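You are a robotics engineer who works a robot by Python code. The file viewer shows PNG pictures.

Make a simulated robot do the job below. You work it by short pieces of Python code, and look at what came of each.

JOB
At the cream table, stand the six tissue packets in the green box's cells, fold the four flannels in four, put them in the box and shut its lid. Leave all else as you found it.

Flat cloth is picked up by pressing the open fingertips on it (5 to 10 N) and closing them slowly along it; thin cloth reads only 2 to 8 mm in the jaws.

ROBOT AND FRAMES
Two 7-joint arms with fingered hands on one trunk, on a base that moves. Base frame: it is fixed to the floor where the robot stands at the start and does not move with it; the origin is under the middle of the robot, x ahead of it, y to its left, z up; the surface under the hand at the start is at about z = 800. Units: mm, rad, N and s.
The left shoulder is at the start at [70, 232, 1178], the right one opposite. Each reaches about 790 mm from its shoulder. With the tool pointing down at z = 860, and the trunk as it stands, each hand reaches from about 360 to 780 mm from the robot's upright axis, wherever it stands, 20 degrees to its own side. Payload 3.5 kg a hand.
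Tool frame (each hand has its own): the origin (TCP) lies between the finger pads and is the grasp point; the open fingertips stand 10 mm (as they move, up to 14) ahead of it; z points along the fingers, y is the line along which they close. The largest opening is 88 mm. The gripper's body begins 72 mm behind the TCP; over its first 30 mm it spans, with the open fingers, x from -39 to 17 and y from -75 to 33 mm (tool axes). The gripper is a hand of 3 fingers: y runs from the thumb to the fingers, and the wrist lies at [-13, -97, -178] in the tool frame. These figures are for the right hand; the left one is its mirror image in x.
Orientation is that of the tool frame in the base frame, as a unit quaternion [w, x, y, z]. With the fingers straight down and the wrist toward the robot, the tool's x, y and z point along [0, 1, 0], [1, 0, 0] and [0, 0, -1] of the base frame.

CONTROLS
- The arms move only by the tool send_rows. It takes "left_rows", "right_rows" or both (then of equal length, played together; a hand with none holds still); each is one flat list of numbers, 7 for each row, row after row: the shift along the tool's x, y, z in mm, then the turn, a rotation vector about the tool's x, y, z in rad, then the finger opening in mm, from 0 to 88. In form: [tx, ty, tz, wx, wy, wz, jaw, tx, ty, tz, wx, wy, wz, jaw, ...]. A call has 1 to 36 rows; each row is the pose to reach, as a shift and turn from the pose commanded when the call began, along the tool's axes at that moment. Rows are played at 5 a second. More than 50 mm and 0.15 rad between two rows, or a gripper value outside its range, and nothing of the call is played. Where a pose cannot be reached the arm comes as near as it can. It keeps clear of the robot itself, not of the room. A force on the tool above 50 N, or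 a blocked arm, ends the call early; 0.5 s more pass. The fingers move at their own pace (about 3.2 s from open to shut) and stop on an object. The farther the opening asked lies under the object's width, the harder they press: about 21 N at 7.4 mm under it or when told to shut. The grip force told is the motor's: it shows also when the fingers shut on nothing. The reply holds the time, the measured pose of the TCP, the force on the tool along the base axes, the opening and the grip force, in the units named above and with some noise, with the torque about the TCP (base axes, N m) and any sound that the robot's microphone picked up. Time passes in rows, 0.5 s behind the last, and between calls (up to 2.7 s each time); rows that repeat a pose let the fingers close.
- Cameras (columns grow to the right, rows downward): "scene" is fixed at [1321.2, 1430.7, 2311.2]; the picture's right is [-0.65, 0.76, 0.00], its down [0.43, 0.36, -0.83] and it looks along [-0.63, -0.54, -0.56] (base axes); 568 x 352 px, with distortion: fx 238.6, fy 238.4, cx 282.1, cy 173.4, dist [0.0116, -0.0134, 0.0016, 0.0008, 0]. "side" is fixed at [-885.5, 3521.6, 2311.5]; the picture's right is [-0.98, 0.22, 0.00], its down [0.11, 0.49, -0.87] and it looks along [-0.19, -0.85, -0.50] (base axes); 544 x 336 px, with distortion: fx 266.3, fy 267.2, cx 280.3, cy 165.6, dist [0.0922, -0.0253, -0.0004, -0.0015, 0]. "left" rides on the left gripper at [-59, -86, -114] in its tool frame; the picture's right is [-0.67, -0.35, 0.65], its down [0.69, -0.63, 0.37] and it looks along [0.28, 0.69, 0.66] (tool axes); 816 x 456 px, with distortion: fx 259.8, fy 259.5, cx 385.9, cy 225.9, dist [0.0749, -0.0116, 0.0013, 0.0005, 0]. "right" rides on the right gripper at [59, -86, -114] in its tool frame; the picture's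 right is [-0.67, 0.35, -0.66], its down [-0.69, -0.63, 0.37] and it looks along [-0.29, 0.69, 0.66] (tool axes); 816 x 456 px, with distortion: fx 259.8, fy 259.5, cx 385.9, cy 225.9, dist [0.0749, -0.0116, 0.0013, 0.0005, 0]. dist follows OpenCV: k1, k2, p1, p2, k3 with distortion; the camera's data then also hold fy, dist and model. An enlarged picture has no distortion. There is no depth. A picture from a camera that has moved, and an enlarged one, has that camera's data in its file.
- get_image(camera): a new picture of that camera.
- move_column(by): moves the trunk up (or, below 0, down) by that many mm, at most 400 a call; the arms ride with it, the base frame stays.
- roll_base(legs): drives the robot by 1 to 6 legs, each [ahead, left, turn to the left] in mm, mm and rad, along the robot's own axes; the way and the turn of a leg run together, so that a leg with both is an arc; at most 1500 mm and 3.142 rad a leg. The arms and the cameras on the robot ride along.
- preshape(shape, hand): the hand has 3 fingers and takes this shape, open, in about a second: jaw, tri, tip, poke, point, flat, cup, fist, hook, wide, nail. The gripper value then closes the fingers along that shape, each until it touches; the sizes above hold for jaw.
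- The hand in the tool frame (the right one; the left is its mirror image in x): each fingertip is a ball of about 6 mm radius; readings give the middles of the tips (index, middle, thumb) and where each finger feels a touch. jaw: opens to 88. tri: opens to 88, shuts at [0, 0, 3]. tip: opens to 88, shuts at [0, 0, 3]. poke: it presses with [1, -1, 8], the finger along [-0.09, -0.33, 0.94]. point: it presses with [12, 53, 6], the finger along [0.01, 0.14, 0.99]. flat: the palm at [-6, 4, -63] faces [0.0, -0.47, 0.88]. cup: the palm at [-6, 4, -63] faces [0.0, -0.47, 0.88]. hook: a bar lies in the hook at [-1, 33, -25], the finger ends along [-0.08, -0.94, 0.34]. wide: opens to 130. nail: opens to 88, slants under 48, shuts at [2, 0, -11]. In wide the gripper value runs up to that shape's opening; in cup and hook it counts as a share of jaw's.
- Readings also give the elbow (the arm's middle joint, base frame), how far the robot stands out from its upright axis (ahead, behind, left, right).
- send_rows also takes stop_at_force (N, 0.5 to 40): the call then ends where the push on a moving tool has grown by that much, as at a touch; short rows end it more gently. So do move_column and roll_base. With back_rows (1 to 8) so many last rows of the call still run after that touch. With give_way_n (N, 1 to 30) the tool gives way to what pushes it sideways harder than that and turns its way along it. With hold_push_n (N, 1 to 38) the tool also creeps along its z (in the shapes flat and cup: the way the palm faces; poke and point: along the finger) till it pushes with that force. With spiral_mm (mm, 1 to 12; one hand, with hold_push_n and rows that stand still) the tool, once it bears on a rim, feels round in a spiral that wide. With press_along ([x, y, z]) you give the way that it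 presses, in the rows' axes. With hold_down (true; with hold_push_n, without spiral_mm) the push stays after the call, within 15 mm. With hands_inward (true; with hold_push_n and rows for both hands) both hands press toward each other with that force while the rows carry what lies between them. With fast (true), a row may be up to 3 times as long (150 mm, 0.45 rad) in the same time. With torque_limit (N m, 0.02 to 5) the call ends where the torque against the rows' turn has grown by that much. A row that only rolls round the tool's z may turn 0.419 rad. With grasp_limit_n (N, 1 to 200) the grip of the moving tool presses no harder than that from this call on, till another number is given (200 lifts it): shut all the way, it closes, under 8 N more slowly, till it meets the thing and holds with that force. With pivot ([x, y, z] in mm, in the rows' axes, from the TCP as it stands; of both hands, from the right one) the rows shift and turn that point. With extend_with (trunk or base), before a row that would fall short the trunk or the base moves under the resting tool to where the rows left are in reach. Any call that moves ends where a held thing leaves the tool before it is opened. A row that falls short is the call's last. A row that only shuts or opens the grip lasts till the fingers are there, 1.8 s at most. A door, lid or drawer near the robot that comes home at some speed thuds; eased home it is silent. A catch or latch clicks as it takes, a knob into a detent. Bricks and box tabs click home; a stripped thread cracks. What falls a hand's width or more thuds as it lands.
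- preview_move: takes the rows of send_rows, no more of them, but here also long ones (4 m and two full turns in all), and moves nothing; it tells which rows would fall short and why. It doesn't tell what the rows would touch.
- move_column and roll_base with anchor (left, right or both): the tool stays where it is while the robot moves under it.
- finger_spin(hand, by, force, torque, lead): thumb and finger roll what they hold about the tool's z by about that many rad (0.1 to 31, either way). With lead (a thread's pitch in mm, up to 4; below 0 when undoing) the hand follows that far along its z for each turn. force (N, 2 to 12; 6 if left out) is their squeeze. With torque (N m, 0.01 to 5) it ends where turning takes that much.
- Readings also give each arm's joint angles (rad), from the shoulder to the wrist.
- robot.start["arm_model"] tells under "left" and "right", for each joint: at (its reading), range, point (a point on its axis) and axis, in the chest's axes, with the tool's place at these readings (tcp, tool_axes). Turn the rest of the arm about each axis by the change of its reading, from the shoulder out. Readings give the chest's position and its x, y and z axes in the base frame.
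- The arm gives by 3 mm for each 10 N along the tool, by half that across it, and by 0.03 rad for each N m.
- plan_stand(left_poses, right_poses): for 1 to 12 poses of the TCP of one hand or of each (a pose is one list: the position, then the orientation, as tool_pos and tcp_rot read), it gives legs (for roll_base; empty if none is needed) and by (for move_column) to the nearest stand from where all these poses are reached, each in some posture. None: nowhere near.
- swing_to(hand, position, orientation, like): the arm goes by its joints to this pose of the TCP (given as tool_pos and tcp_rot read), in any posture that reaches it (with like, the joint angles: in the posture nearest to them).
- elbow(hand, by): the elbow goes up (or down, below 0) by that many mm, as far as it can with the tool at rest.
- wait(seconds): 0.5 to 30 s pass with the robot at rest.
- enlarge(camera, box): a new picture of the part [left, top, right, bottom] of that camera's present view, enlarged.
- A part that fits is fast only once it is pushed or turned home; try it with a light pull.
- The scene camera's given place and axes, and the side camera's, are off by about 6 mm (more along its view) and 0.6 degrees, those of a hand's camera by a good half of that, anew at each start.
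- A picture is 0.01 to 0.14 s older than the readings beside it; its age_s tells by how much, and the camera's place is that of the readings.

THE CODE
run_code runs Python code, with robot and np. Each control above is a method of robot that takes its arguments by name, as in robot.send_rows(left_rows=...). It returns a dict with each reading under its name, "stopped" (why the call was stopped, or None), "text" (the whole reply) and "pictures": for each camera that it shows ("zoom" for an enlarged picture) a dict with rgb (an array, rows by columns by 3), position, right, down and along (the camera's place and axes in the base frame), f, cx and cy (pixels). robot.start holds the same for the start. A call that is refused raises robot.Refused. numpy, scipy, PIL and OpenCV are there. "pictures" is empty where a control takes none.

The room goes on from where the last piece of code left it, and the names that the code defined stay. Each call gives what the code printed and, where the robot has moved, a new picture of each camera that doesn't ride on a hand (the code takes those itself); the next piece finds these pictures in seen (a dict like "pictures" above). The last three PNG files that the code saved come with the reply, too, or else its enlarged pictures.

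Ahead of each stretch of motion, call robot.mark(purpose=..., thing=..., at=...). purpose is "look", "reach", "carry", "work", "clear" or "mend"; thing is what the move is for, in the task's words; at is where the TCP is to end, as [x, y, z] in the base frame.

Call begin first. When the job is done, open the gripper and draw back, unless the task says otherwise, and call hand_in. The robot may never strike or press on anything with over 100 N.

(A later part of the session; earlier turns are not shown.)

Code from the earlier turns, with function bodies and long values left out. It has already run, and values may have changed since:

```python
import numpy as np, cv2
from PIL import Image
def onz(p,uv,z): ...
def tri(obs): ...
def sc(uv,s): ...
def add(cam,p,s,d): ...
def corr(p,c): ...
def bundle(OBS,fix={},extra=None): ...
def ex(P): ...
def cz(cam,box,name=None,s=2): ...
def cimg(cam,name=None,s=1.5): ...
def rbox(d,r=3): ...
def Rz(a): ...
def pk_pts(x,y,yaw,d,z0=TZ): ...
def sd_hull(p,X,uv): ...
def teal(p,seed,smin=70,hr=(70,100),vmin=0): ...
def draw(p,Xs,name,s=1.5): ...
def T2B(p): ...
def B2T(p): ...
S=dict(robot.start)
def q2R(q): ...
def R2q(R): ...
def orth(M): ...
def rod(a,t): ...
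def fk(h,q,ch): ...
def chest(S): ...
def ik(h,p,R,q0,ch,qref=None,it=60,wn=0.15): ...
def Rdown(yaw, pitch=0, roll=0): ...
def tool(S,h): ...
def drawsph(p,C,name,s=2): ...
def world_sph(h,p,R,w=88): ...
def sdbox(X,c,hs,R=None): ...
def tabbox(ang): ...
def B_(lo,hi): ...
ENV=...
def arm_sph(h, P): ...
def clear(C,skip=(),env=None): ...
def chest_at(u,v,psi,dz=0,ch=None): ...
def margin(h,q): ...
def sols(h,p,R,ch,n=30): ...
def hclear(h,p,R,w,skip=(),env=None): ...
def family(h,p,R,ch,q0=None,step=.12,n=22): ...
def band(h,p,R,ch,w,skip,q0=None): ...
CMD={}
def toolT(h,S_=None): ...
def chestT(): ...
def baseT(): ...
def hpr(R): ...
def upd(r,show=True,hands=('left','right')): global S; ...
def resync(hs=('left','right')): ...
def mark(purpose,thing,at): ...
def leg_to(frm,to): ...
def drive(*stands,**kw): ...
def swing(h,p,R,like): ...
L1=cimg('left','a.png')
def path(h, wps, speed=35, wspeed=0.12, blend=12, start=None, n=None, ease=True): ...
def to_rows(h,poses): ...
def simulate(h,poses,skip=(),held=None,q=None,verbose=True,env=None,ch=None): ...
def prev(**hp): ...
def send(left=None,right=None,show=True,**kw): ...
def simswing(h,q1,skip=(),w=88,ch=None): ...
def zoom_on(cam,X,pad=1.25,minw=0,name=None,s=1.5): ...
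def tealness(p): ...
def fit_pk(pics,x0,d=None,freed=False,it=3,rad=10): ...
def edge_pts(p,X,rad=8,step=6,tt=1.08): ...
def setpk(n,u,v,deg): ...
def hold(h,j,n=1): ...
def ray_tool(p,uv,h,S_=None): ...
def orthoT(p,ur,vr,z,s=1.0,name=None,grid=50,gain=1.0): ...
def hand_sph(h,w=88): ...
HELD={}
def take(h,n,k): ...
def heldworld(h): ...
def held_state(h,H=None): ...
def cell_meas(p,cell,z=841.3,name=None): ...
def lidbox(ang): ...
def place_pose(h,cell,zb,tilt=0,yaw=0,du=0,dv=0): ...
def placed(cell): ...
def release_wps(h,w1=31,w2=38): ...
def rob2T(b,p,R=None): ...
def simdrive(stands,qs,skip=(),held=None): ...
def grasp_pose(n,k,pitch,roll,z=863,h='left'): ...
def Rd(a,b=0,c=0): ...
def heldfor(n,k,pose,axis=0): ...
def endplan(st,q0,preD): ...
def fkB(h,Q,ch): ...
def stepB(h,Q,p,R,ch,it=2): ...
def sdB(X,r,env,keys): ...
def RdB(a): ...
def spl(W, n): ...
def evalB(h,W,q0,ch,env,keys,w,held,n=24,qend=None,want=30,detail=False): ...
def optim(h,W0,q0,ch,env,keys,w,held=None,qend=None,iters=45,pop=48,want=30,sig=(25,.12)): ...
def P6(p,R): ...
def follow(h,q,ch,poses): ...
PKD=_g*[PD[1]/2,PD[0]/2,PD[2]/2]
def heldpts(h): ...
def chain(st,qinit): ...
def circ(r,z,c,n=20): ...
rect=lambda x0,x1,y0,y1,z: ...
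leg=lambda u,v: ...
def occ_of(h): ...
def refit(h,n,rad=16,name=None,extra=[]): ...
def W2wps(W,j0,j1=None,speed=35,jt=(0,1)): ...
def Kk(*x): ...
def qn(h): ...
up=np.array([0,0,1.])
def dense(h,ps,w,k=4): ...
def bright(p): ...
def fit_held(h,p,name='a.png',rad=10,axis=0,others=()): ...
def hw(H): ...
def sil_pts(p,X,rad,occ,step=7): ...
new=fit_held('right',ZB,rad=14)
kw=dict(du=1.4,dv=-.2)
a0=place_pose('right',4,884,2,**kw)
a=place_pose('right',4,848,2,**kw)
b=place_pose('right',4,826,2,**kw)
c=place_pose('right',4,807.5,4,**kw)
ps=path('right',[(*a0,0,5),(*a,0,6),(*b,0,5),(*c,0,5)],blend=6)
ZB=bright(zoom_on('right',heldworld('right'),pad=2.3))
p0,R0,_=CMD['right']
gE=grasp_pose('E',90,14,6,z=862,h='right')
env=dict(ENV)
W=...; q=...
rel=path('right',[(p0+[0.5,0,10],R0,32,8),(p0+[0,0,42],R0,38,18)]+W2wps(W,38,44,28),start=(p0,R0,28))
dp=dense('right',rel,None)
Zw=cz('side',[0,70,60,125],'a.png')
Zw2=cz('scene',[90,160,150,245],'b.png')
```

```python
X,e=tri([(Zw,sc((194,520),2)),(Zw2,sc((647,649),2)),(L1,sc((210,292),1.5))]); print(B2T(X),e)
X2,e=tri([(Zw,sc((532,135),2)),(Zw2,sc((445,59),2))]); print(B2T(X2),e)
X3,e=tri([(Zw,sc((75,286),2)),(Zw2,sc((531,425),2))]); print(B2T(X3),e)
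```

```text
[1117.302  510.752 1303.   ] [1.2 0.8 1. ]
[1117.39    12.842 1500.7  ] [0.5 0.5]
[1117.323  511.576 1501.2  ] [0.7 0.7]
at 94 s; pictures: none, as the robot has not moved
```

```python
ENV['wall']=B_((1120,-3000,0),(1500,3000,3000))
gE=grasp_pose('E',90,13,5,z=862,h='right'); W[-1]=P6(gE[0]+up*36,gE[1])
rel=path('right',[(p0+[0.5,0,10],R0,32,8),(p0+[0,0,42],R0,38,18)]+W2wps(W,38,44,28),start=(p0,R0,28))
mark('reach','last tissue packet',gE[0])
send(right=hold('right',28,2)+rel)
fE=refit('right','E',rad=18,name='a.png')
```

```text
t 101.4 stopped: None | base [ 529.268 -688.292    1.511] chest z 1154.8
   right joints allow a turn about the tool's z of : [3.84, -0.873]
  right [ 917.4 -201.9  901.5] [149.4  13.1   5.2] w 42.8 gf 0.1 F [-1.7 -0.5  1.1] q [ 0.64  0.51  0.51  1.39  2.1  -2.44 -0.14] el [ 923. -482.  942.]
   off target [-0.6 -0.7  0.7] [-0.002  0.004  0.003]
E refit [ 917.5 -200.3] 59.5 was [ 918.  -200.5] 59.3 n 101 med 0.1
at 101 s; pictures: scene, side, a.png
```

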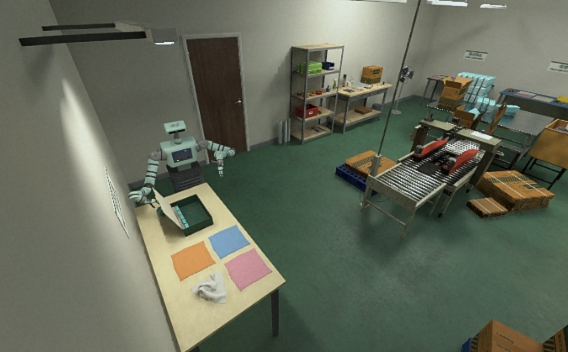

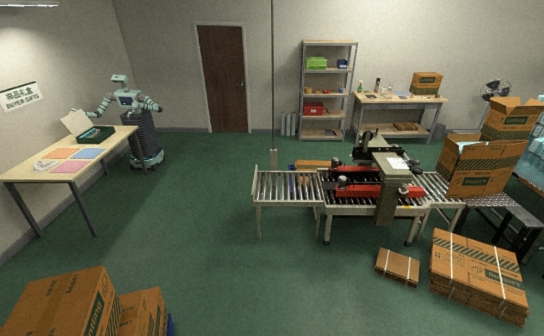

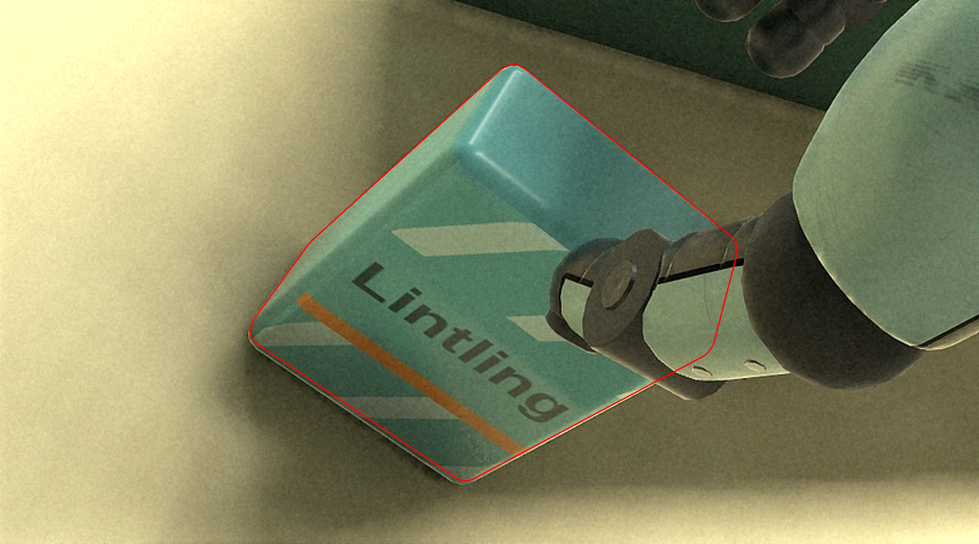

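```python
setpk('E',*fE); gE=grasp_pose('E',90,13,5,z=863,h='right')
ps=path('right',[(gE[0]+[.5,.5,22],gE[1],44,10),(gE[0]+[.5,.5,0],gE[1],42,10)],blend=8)
simulate('right',ps,'E'); send(right=ps+[(*ps[-1][:2],0)]*2,grasp_limit_n=6)
HELD['right']=heldfor('E',90,toolT('right')); ENV.pop('E')
p0,R0,_=CMD['right']; ph=place_pose('right',6,898,2)
env=dict(ENV); env['br']=(ENV['br'][0],ENV['br'][1]+[0,3,3],None)
q=follow('right',qn('right'),chestT(),[(p0+up*14,R0)])
W,q=optim('right',[P6(p0+up*14,R0),[890,-270,940,110,0,0],[790,-245,985,50,0,15],P6(*ph)],q,chestT(),env,Kk(),22,heldpts('right'),iters=80)
print(W.round(),q.round(2))
ps=path('right',[(p0+up*14,R0,0,12)]+W2wps(W,0,0,27))
dp=dense('right',ps,21); q=simulate('right',dp[10:],('table','p3','p5','ins'),heldpts('right'),q=follow('right',qn('right'),chestT(),[d[:2] for d in dp[:10]])); r=prev(right=ps); print(len(ps))
cl=[round(clear(np.c_[heldpts('right')@R.T+p,np.zeros(len(PKD))],('table',))[0]) for p,R,_ in dp]; print(cl)
simulate('right',[(*place_pose('right',6,z,3),21) for z in(880,860,840,820,806)],q=q)
```

```text
sim right: n=5 hand (21.9, 'wall', 20, 1) arm (41.3, 'wall', 10, 0) held (1000000000.0,) ikerr 0.0 margin 0.43 q [ 0.64  0.44  0.57  1.31  1.97 -2.42 -0.28] el [ 904. -479.  933.]
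t 104.2 stopped: None | base [ 529.268 -688.292    1.511] chest z 1154.8
   left_mean force : [0.66, 1.26, 0.01]
   right_mean force : [-1.2, 0.11, 3.13]
   right_touch : [[5.8, 11.8, 1.8], [-9.4, 12.1, 2.5], [-1.1, -12.5, 3.4]]
   right joints allow a turn about the tool's z of : [3.84, -1.222]
  right [ 918.2 -201.8  866.6] [149.2  12.9   5.1] w 22.7 gf 5.8 F [-1.2 -0.2  3. ] q [ 0.62  0.45  0.55  1.34  1.98 -2.4  -0.27] el [ 908. -484.  931.]
   off target [ 0.1 -1.2  0.8] [-0.002 -0.    -0.006]
  cost 35.3 hand 22 (mid 30) arm 56 held 18 margin [1.45 0.15 2.04 0.27 0.86 0.23 0.76] err 0.1 el [ 676. -432.  955.] maxel 909
[[ 918. -201.  880.  150.   13.    5.]
 [ 835. -287.  929.  115.    9.   10.]
 [ 784. -181.  993.   77.   11.   16.]
 [ 776. -163.  962.   -0.   15.    5.]] [ 0.92 -0.25  0.11  1.51 -0.18 -2.63  2.25]
sim right: n=94 hand (28.7, 'lid', 5, 4) arm (59.9, 'wall', 10, 0) held (10.4, 'br', 0, 93) ikerr 0.0 margin 0.15 q [ 0.92 -0.25  0.11  1.51 -0.18 -2.64  2.25] el [ 676. -431.  955.]
preview: every row is in reach 
26
[76, 76, 76, 76, 75, 74, 74, 73, 72, 70, 70, 70, 70, 70, 70, 71, 72, 73, 74, 75, 76, 76, 77, 79, 78, 77, 77, 77, 74, 71, 69, 66, 61, 57, 52, 48, 43, 38, 33, 29, 24, 20, 17, 16, 16, 18, 20, 22, 23, 24, 25, 26, 27, 28, 28, 29, 29, 29, 29, 30, 30, 30, 30, 30, 29, 29, 29, 29, 29, 28, 28, 28, 28, 28, 27, 27, 27, 27, 26, 26, 26, 26, 26, 26, 26, 26, 25, 24, 23, 22, 21, 20, 19, 18, 17, 16, 15, 14, 13, 12, 12, 11, 11, 10]
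sim right: n=5 hand (2.5, 'bb', 9, 4) arm (72.3, 'br', 10, 4) held (1000000000.0,) ikerr 0.0 margin 0.16 q [ 0.77 -0.21  0.01  1.39 -0.18 -2.46  2.36] el [ 695. -458.  924.]
at 104 s; pictures: scene, side
```

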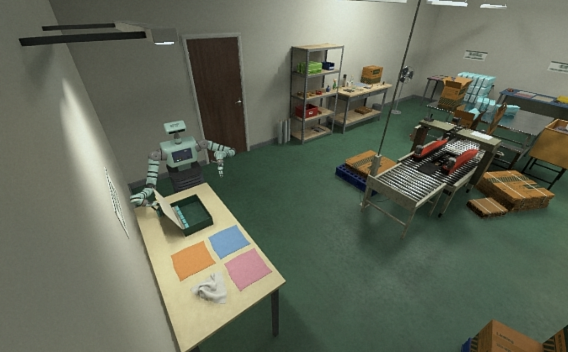

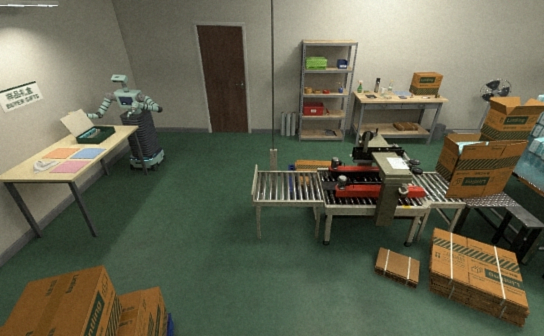

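```python
mark('carry','tissue packet',place_pose('right',6,806)[0])
send(right=ps)
ZB=bright(zoom_on('right',heldworld('right'),pad=2.5)); new=fit_held('right',ZB,rad=14); held_state('right',new); cell_meas(ZB,6); print(S['right_fingertips'])
HELD['right']=new
prev(right=[(*place_pose('right',6,z,3),0) for z in(880,860,840,820,806)])
```

```text
t 109.8 stopped: None | base [ 529.268 -688.292    1.511] chest z 1155.5
   right_touch : [[4.6, 10.7, 1.2], [-8.6, 10.9, 2.0], [0.7, -12.0, 3.3]]
   right joints allow a turn about the tool's z of : [0.0, -4.189]
  right [ 774.8 -163.9  962.9] [-0.2 15.   5. ] w 20.6 gf 5.6 F [-0.3  0.4  0.9] q [ 0.91 -0.19  0.04  1.52  0.07 -2.83  2.44] el [ 691. -429.  952.]
   off target [-1.1 -0.5  0.7] [-0.002 -0.002  0.   ]
held change mm [-1.3 -1.4 -1. ] deg [-2.7  0.3  2. ] n 45 med 0.13
packet bottom [ 779.7 -165.6  899.4] tilt deg [ 0.7 -4.6 -2. ]
cell 6 u edges [(808.6, 1), (807.8, 1), (797.7, -1), (768.6, 1), (765.7, -1)] v edges [(-125.1, 1), (-130.7, -1), (-131.4, 1), (-135.4, -1), (-195.4, -1)]
[[5.6, 15.0, 3.3], [-9.5, 14.7, 2.4], [0.8, -17.3, 2.6]]
preview: every row is in reach
at 110 s; pictures: scene, side, a.png
```

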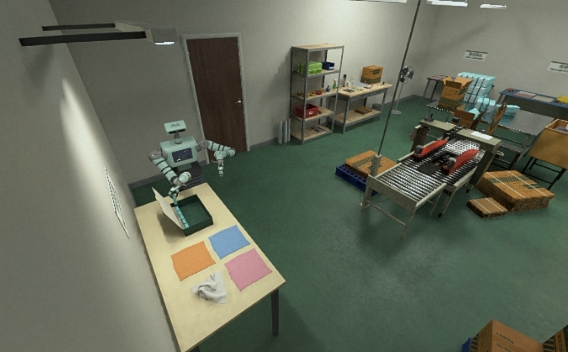

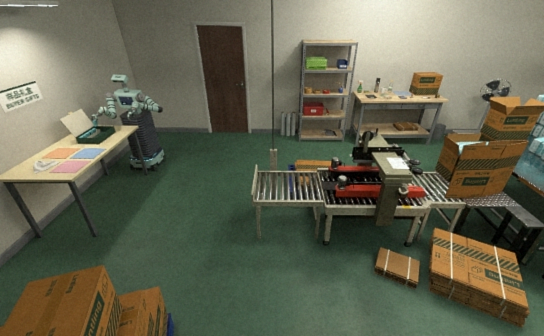

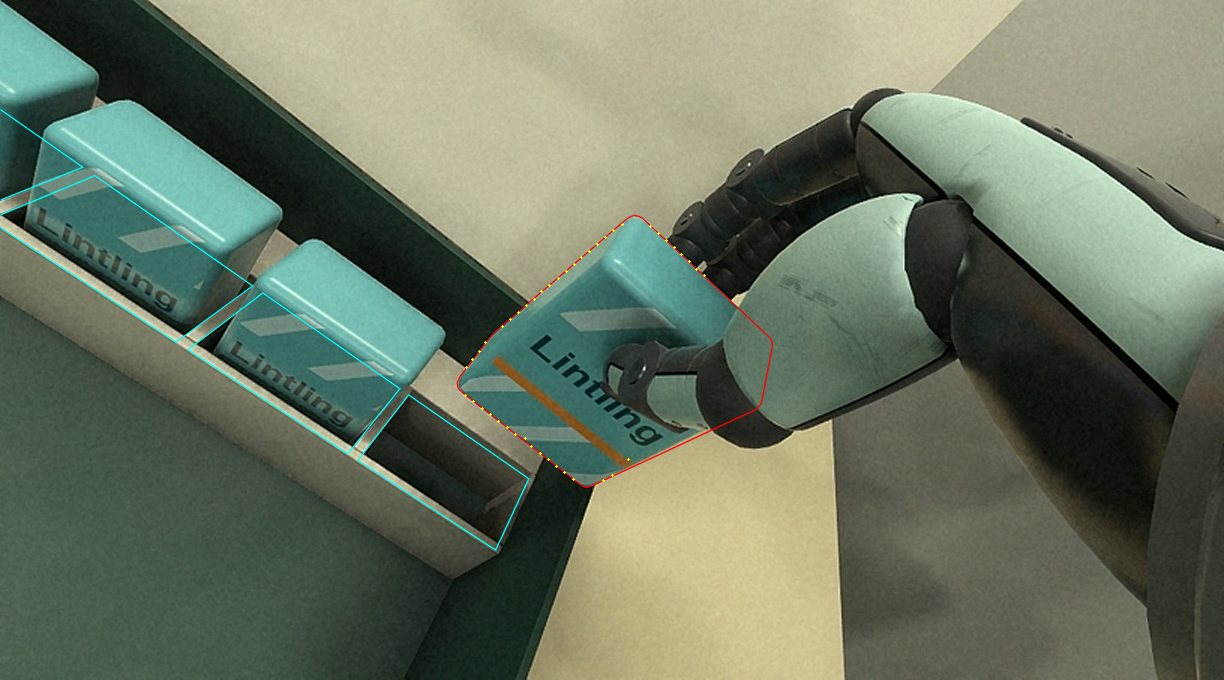

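```python
kw=dict(du=2.8,dv=.5)
ps=path('right',[(*place_pose('right',6,893,2,**kw),0,5),(*place_pose('right',6,850,2,**kw),0,12)],blend=6)
send(right=ps)
ZB=bright(zoom_on('right',heldworld('right'),pad=2.2)); new=fit_held('right',ZB,rad=8); held_state('right',new); cell_meas(ZB,6)
```

```text
t 111.3 stopped: None | base [ 529.268 -688.292    1.511] chest z 1155.1
   right_touch : [[4.6, 10.9, 2.2], [-8.8, 10.7, 1.6], [0.9, -13.1, 2.2]]
   right joints allow a turn about the tool's z of : [0.349, -6.283]
  right [ 780.5 -162.4  914.3] [ 1.9 12.5  4.4] w 20.4 gf 6.0 F [ 0.2 -0.4  1.2] q [ 0.82 -0.1  -0.06  1.51  0.29 -2.85  2.57] el [ 721. -440.  933.]
   off target [-0.6 -1.   0.7] [ 0.003 -0.002  0.001]
held change mm [-0.  -0.3 -0.2] deg [-0.4  0.1  0.3] n 50 med 0.06
packet bottom [ 782.7 -164.5  850.8] tilt deg [ 0.3 -2.5 -0.3]
cell 6 u edges [(777.3, -1), (768.4, 1), (765.4, -1)] v edges [(-120.6, 1), (-123.5, -1), (-125.1, 1), (-130.9, -1), (-131.5, 1), (-135.4, -1), (-193.4, 1), (-195.4, -1)]
at 111 s; pictures: scene, side, a.png
```

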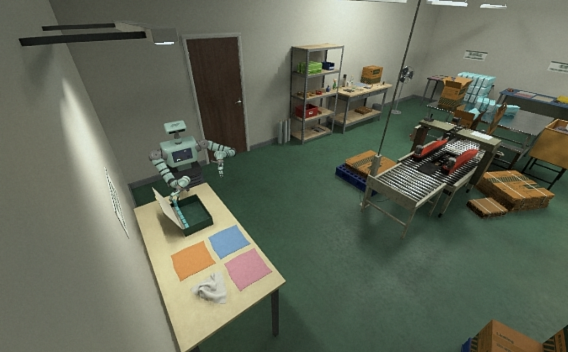

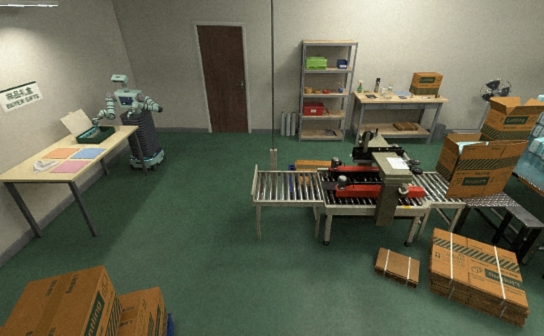

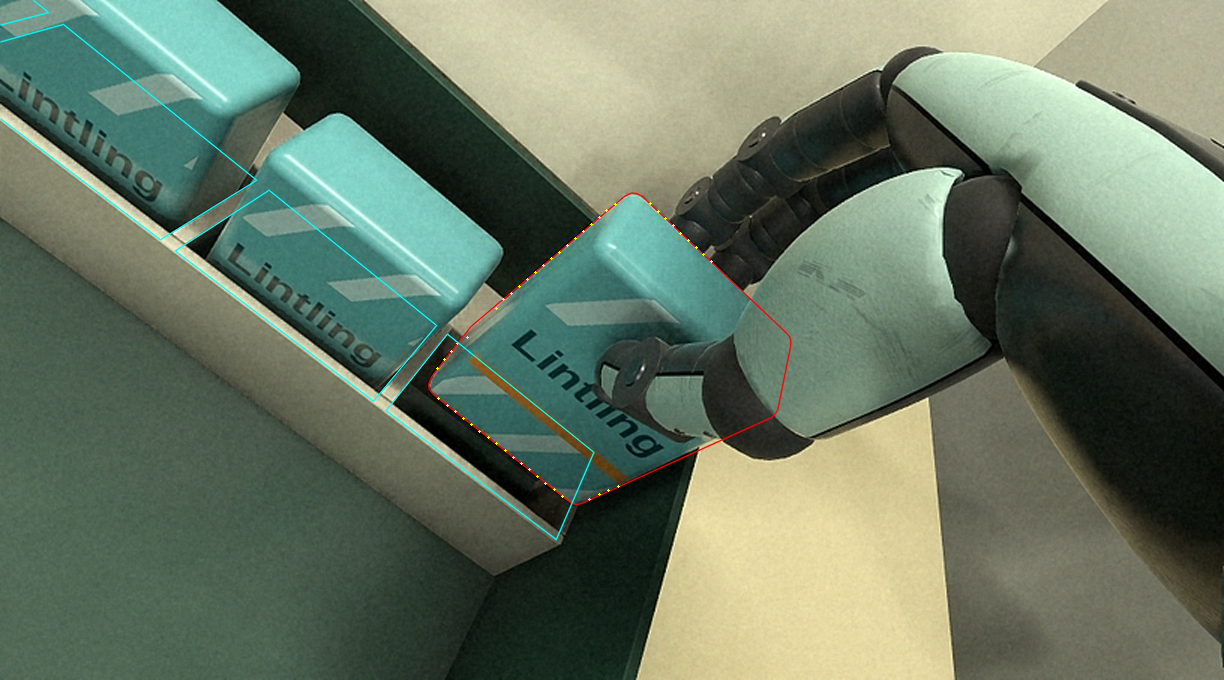

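```python
HELD['right']=new
ps=path('right',[(*place_pose('right',6,826,2.5,**kw),0,5),(*place_pose('right',6,807,4,**kw),0,5)],blend=6)
r=prev(right=ps)
r=send(right=ps,stop_at_force=5)
ZB=bright(zoom_on('right',heldworld('right'),pad=2.3)); draw(ZB,[heldworld('right')],'a.png'); print(S['right_fingertips'])
```

```text
preview: every row is in reach 
t 113.6 stopped: None | base [ 529.268 -688.292    1.511] chest z 1155.0
   right_touch : [[4.9, 11.4, 2.7], [-9.8, 11.1, 2.0], [-0.1, -13.1, 3.4]]
   right joints allow a turn about the tool's z of : [0.349, -6.283]
  right [ 779.9 -162.   871.2] [ 2.5 14.2  4.1] w 20.9 gf 6.0 F [-0.   0.1  0.8] q [ 0.77 -0.04 -0.17  1.44  0.33 -2.78  2.65] el [ 740. -449.  922.]
   off target [-0.7 -0.6  0.7] [-0.001 -0.003  0.003]
[[5.6, 15.0, 3.3], [-9.5, 14.7, 2.4], [0.1, -16.8, 1.2]]
at 114 s; pictures: scene, side, a.png
```

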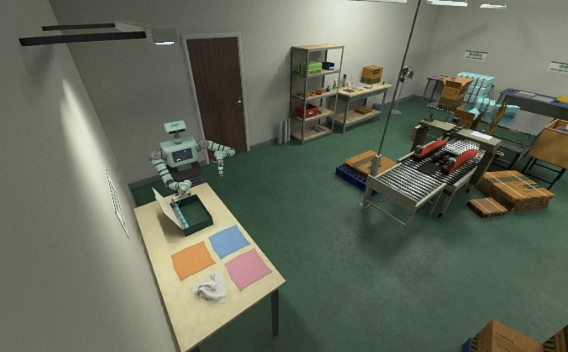

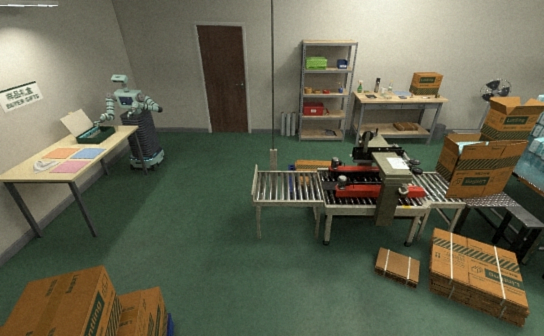

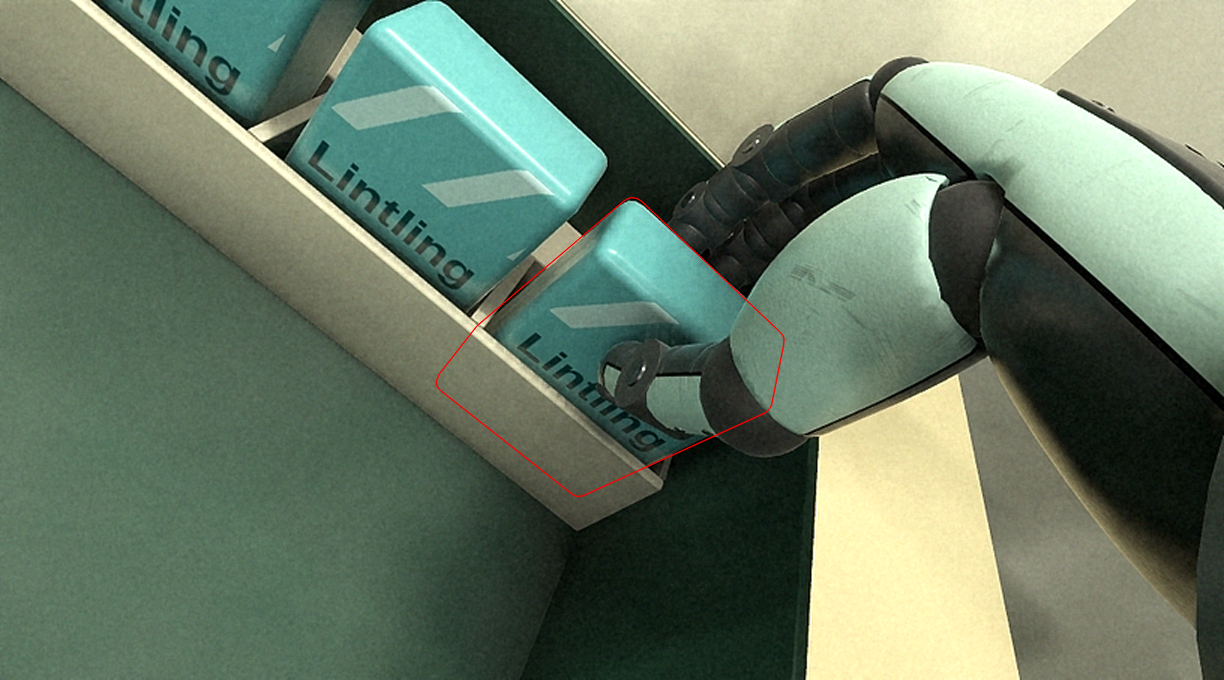

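```python
placed(6); p0,R0,_=CMD['right']
park,Rp=rob2T(baseT(),[510,-170,985],Rd(5,5))
ps=path('right',[(p0+[0.5,0,10],R0,32,8),(p0+[0,0,42],R0,38,18),(p0+[-20,0,80],Rd(20,10,4),42),(park,Rp,44)],start=(p0,R0,28))
q=simulate('right',ps[4:]); r=prev(right=ps)
simdrive([(200,-720,45),(50,420,0)],{'right':q,'left':qn('left')})
if 'every row' in r['text']:
    mark('clear','tissue packet',park)
    send(right=hold('right',28,2)+ps)
    Zs=cz('scene',[150,190,225,240],'a.png'); cimg('right','b.png')
```

```text
sim right: n=14 hand (22.4, 'lid', 8, 0) arm (70.3, 'table', 5, 5) held (1000000000.0,) ikerr 0.0 margin 0.03 q [ 0.74  0.43 -0.19  2.12  1.24 -2.37  1.38] el [ 875. -448.  943.]
preview: every row is in reach 
right (89.2, 'bf', 0, [17.3, -203.8, 0.4])
left (186.1, 'table', 2, [-0.7, 70.5, 0.2])
body (46.7, 'table', 3, [519.1, -693.2, 1.5])
t 118.6 stopped: None | base [ 529.268 -688.292    1.511] chest z 1155.2
   right joints allow a turn about the tool's z of : [1.047, -2.443]
  right [ 728.4 -190.   984.9] [91.6  5.1 -0.2] w 43.3 gf 0.1 F [ 1.4 -0.4  0. ] q [ 0.73  0.37 -0.16  2.13  1.23 -2.42  1.37] el [ 862. -449.  936.]
   off target [-0.9 -0.7 -0.1] [ 0.002 -0.003 -0.   ]
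at 119 s; pictures: scene, side, a.png, b.png
```

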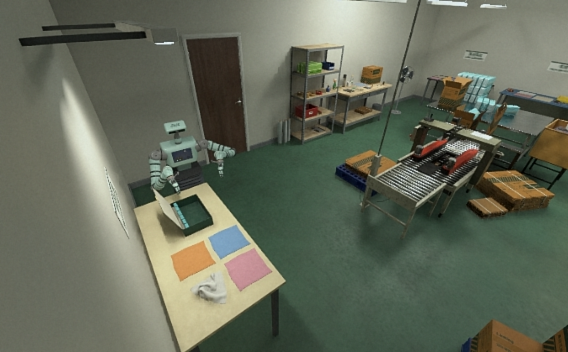

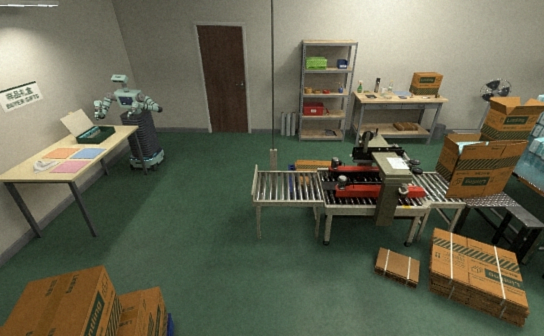

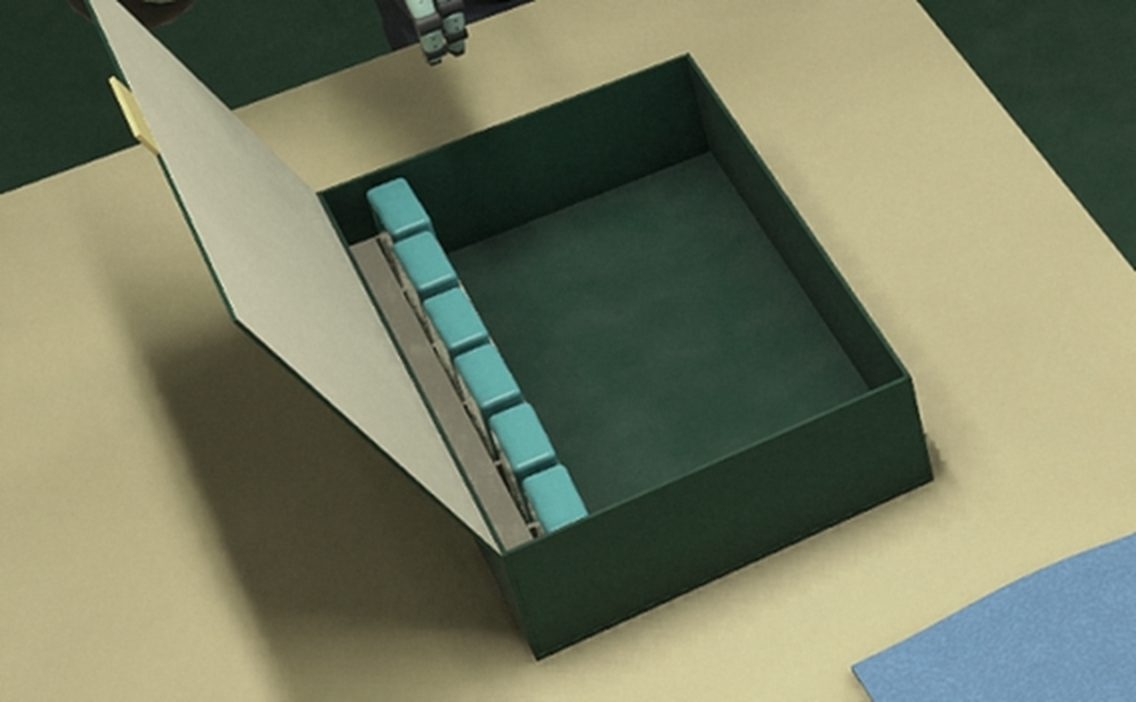

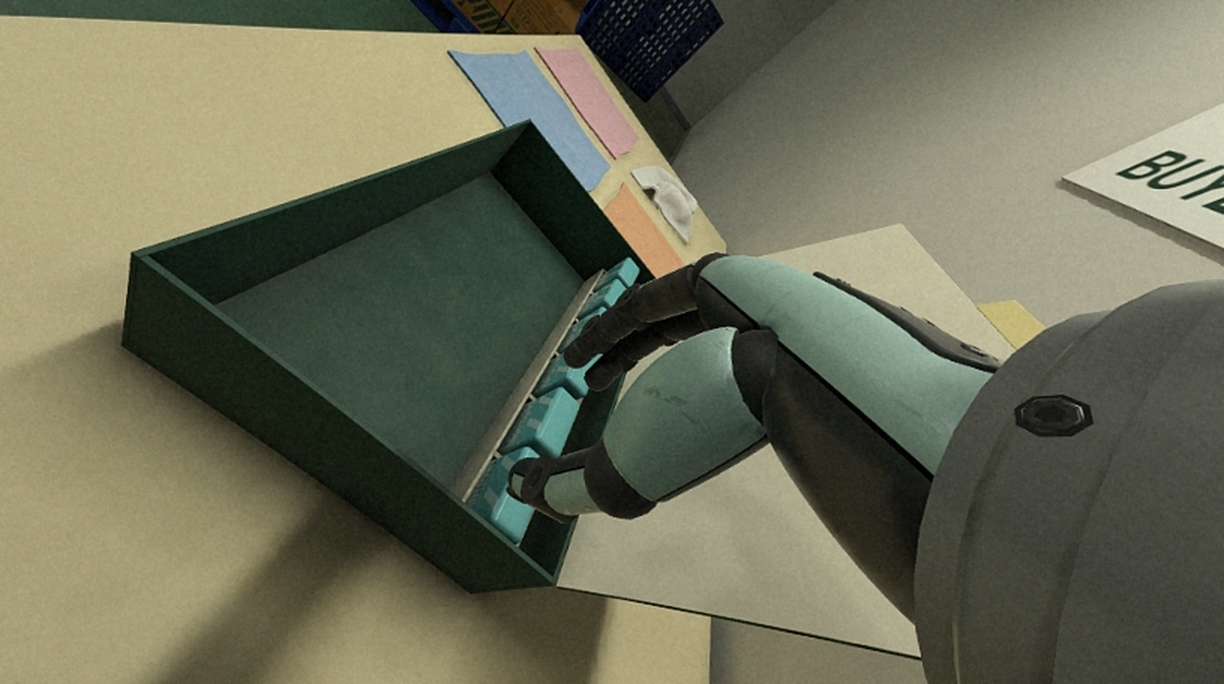

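```python
for k in list(ENV):
    if k in 'ABCDEF': ENV.pop(k)
ZC1=cz('scene',[195,218,290,277]); ZC2=cz('scene',[165,235,260,294]); ZC3=cz('scene',[175,255,270,314])
a=orthoT(ZC1,(390,720),(260,900),806,1.8,'a.png',50); b=orthoT(ZC3,(690,1010),(540,900),806,2.5,'b.png',50)
def bodyclear(h,p,R,P,b):
    C=np.r_[world_sph(h,p,R,30),arm_sph(h,P)[3:]]; X=(C[:,:3]-[b[0],b[1],0])@Rz(b[2])
    return (sdbox(X,np.array([0,0,500.]),np.array([140,100,345.]))-60-C[:,3]).min().round()
for u0 in (0,30,60):
    ch=chest_at(u0,420,0); q=qn('right'); out=[]
    for p,R in [([560,300,900],Rd(0)),([660,312,809],Rd(0)),([620,312,890],Rd(0,5)),([550,312,920],Rd(0,15)),([480,312,880],Rd(0,25)),([440,312,820],Rd(0,28)),([440,312,870],Rd(0,20))]:
        q,e,er,P=ik('right',np.array(p,float),R,q,ch); out.append((round(e),round(margin('right',q),2),bodyclear('right',np.array(p,float),R,P,[u0,420,0]),clear(np.r_[world_sph('right',np.array(p,float),R,30)[13:],arm_sph('right',P)])[:2]))
    print(u0,[tuple(map(str,o)) for o in out])
```

```text
0 [('0', '0.66', '121.0', "(108.2, 'table')"), ('0', '0.66', '147.0', "(17.2, 'table')"), ('0', '0.71', '144.0', "(95.4, 'table')"), ('0', '0.56', '127.0', "(119.4, 'table')"), ('0', '0.33', '89.0', "(73.1, 'table')"), ('0', '0.36', '40.0', "(11.2, 'table')"), ('0', '0.24', '69.0', "(66.3, 'table')")]
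30 [('0', '0.63', '115.0', "(108.2, 'table')"), ('0', '0.7', '140.0', "(17.2, 'table')"), ('0', '0.73', '138.0', "(95.4, 'table')"), ('0', '0.45', '125.0', "(119.4, 'table')"), ('0', '0.24', '80.0', "(73.1, 'table')"), ('0', '0.29', '24.0', "(11.2, 'table')"), ('0', '0.15', '62.0', "(66.3, 'table')")]
60 [('0', '0.51', '110.0', "(98.8, 'table')"), ('0', '0.73', '137.0', "(17.2, 'table')"), ('0', '0.72', '136.0', "(95.4, 'table')"), ('0', '0.34', '123.0', "(108.0, 'table')"), ('0', '0.16', '70.0', "(73.1, 'table')"), ('0', '0.22', '4.0', "(11.2, 'table')"), ('0', '0.08', '56.0', "(66.3, 'table')")]
at 119 s; pictures: a.png, b.png
```

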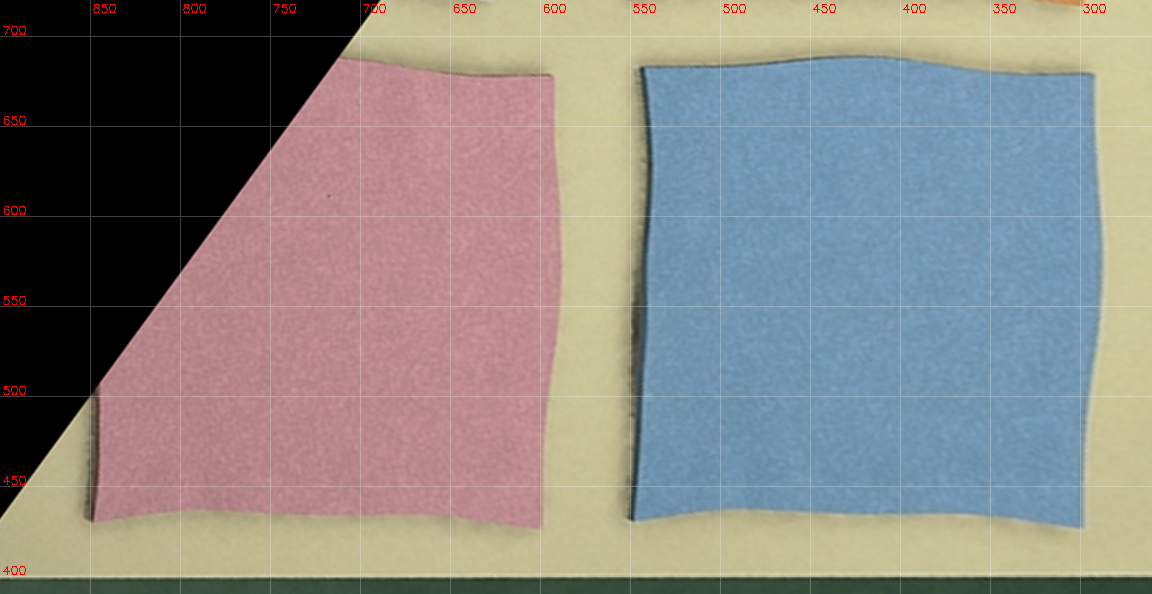

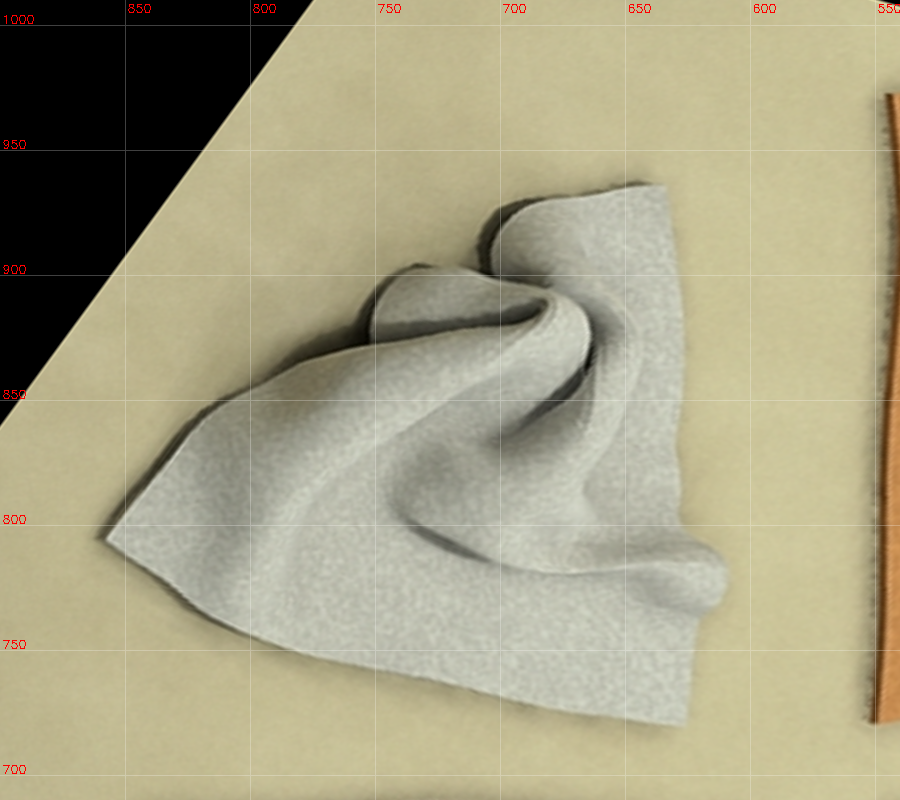

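```python
simdrive([(200,-730,45),(25,420,0)],{'right':qn('right'),'left':qn('left')})
mark('reach','blue flannel',[660,312,808])
drive((200,-730,45),(25,420,0))
L4=cimg('left','a.png'); R4=cimg('right','b.png')
```

```text
right (85.0, 'table', 28, [12.1, -250.7, 0.4])
left (185.7, 'table', 2, [-16.6, 145.0, 0.2])
body (47.0, 'table', 3, [519.2, -693.5, 1.5])
t 126.7 stopped: None | base [-16.466 402.63    0.046] chest z 1155.3
   cut short : leg 2
  left [ 470.1  668.  1000.2] [-12.    9.9   0.1] w 42.7 gf 0.1 F [ 1.7  0.5 -0.7] q [ 0.64  1.1  -0.26  2.21  1.36 -1.61  1.13] el [ 164.  897. 1047.]
  right [501.  259.1 984.9] [ 7.6  5.1 -0. ] w 43.3 gf 0.0 F [ 0.9  0.  -0.4] q [ 0.73  0.37 -0.16  2.13  1.23 -2.43  1.37] el [257. 101. 936.]
at 127 s; pictures: scene, side, a.png, b.png
```

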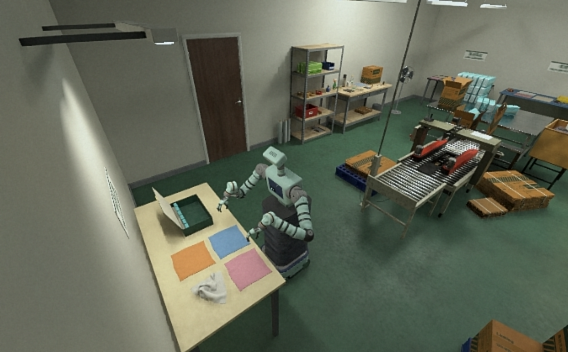

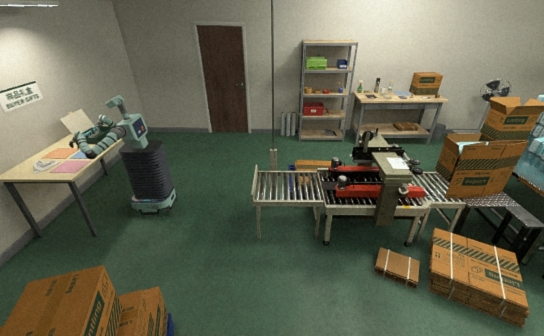

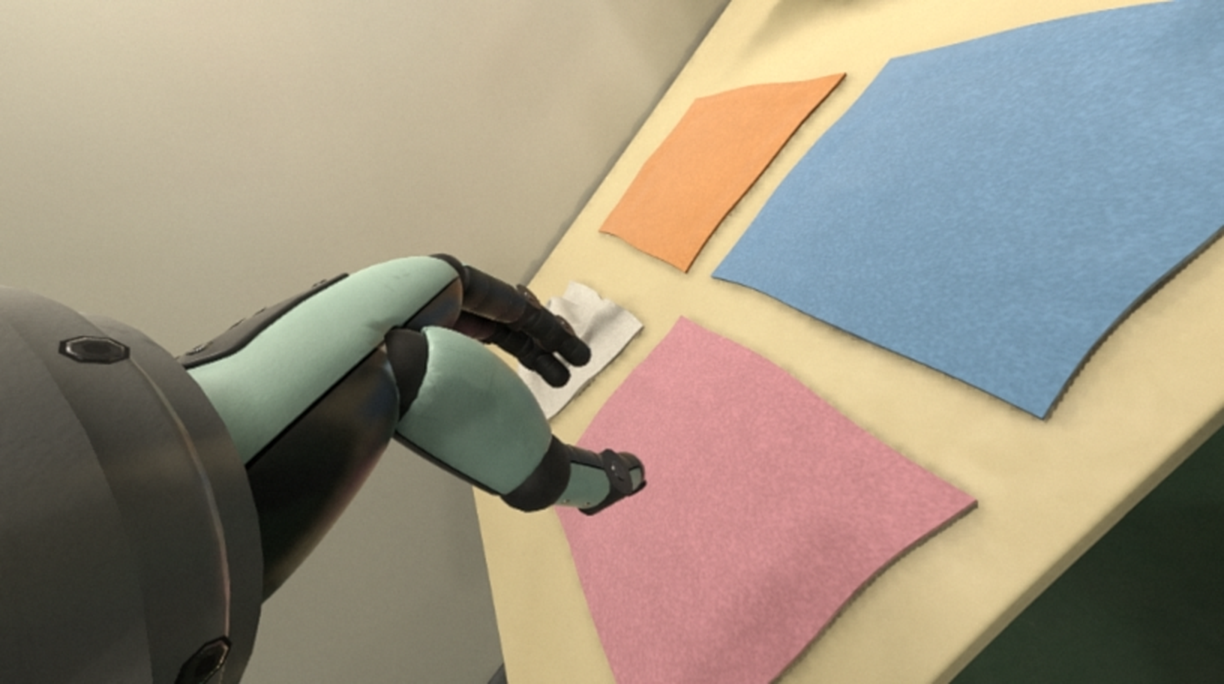

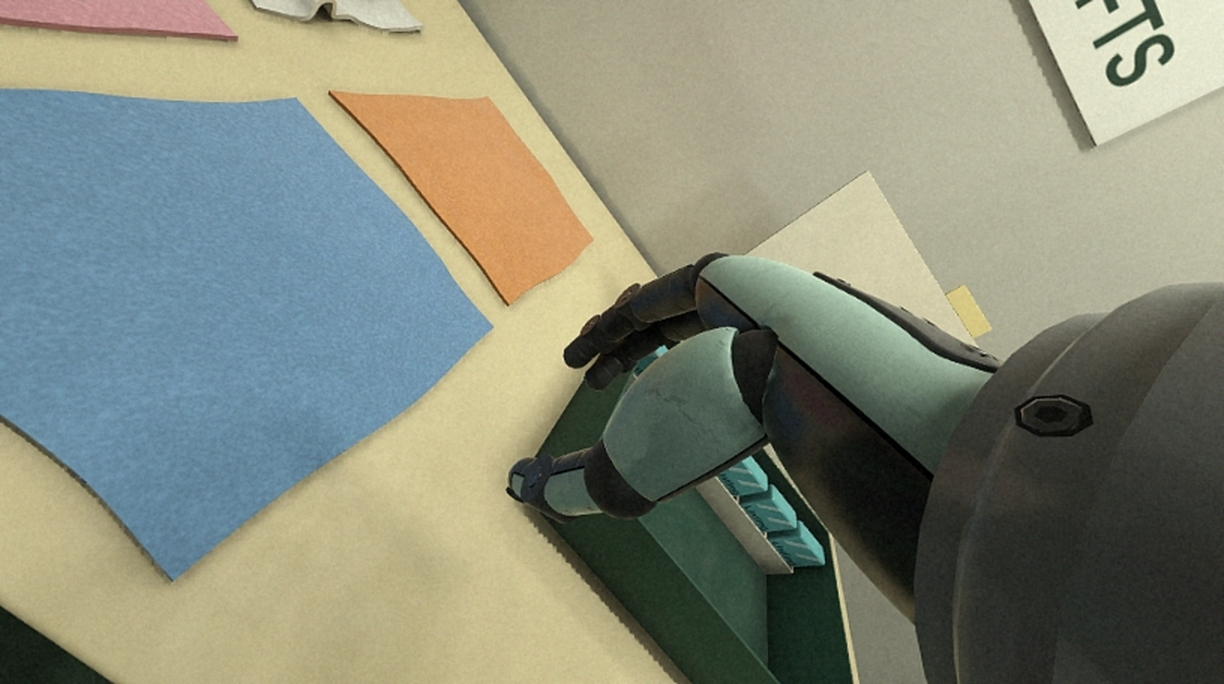

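```python
p_=cz('left',[560,220,816,400],'a.png',1.5)
p2_=cz('left',[330,170,470,290],'b.png',1.5)
a=orthoT(L4,(400,720),(260,580),806,1.8,None,50); b=orthoT(R4,(400,720),(260,580),806,1.8,None,50); Image.fromarray(np.hstack([a,b])).save('c.png')
```

```text
at 127 s; pictures: a.png, b.png, c.png
```

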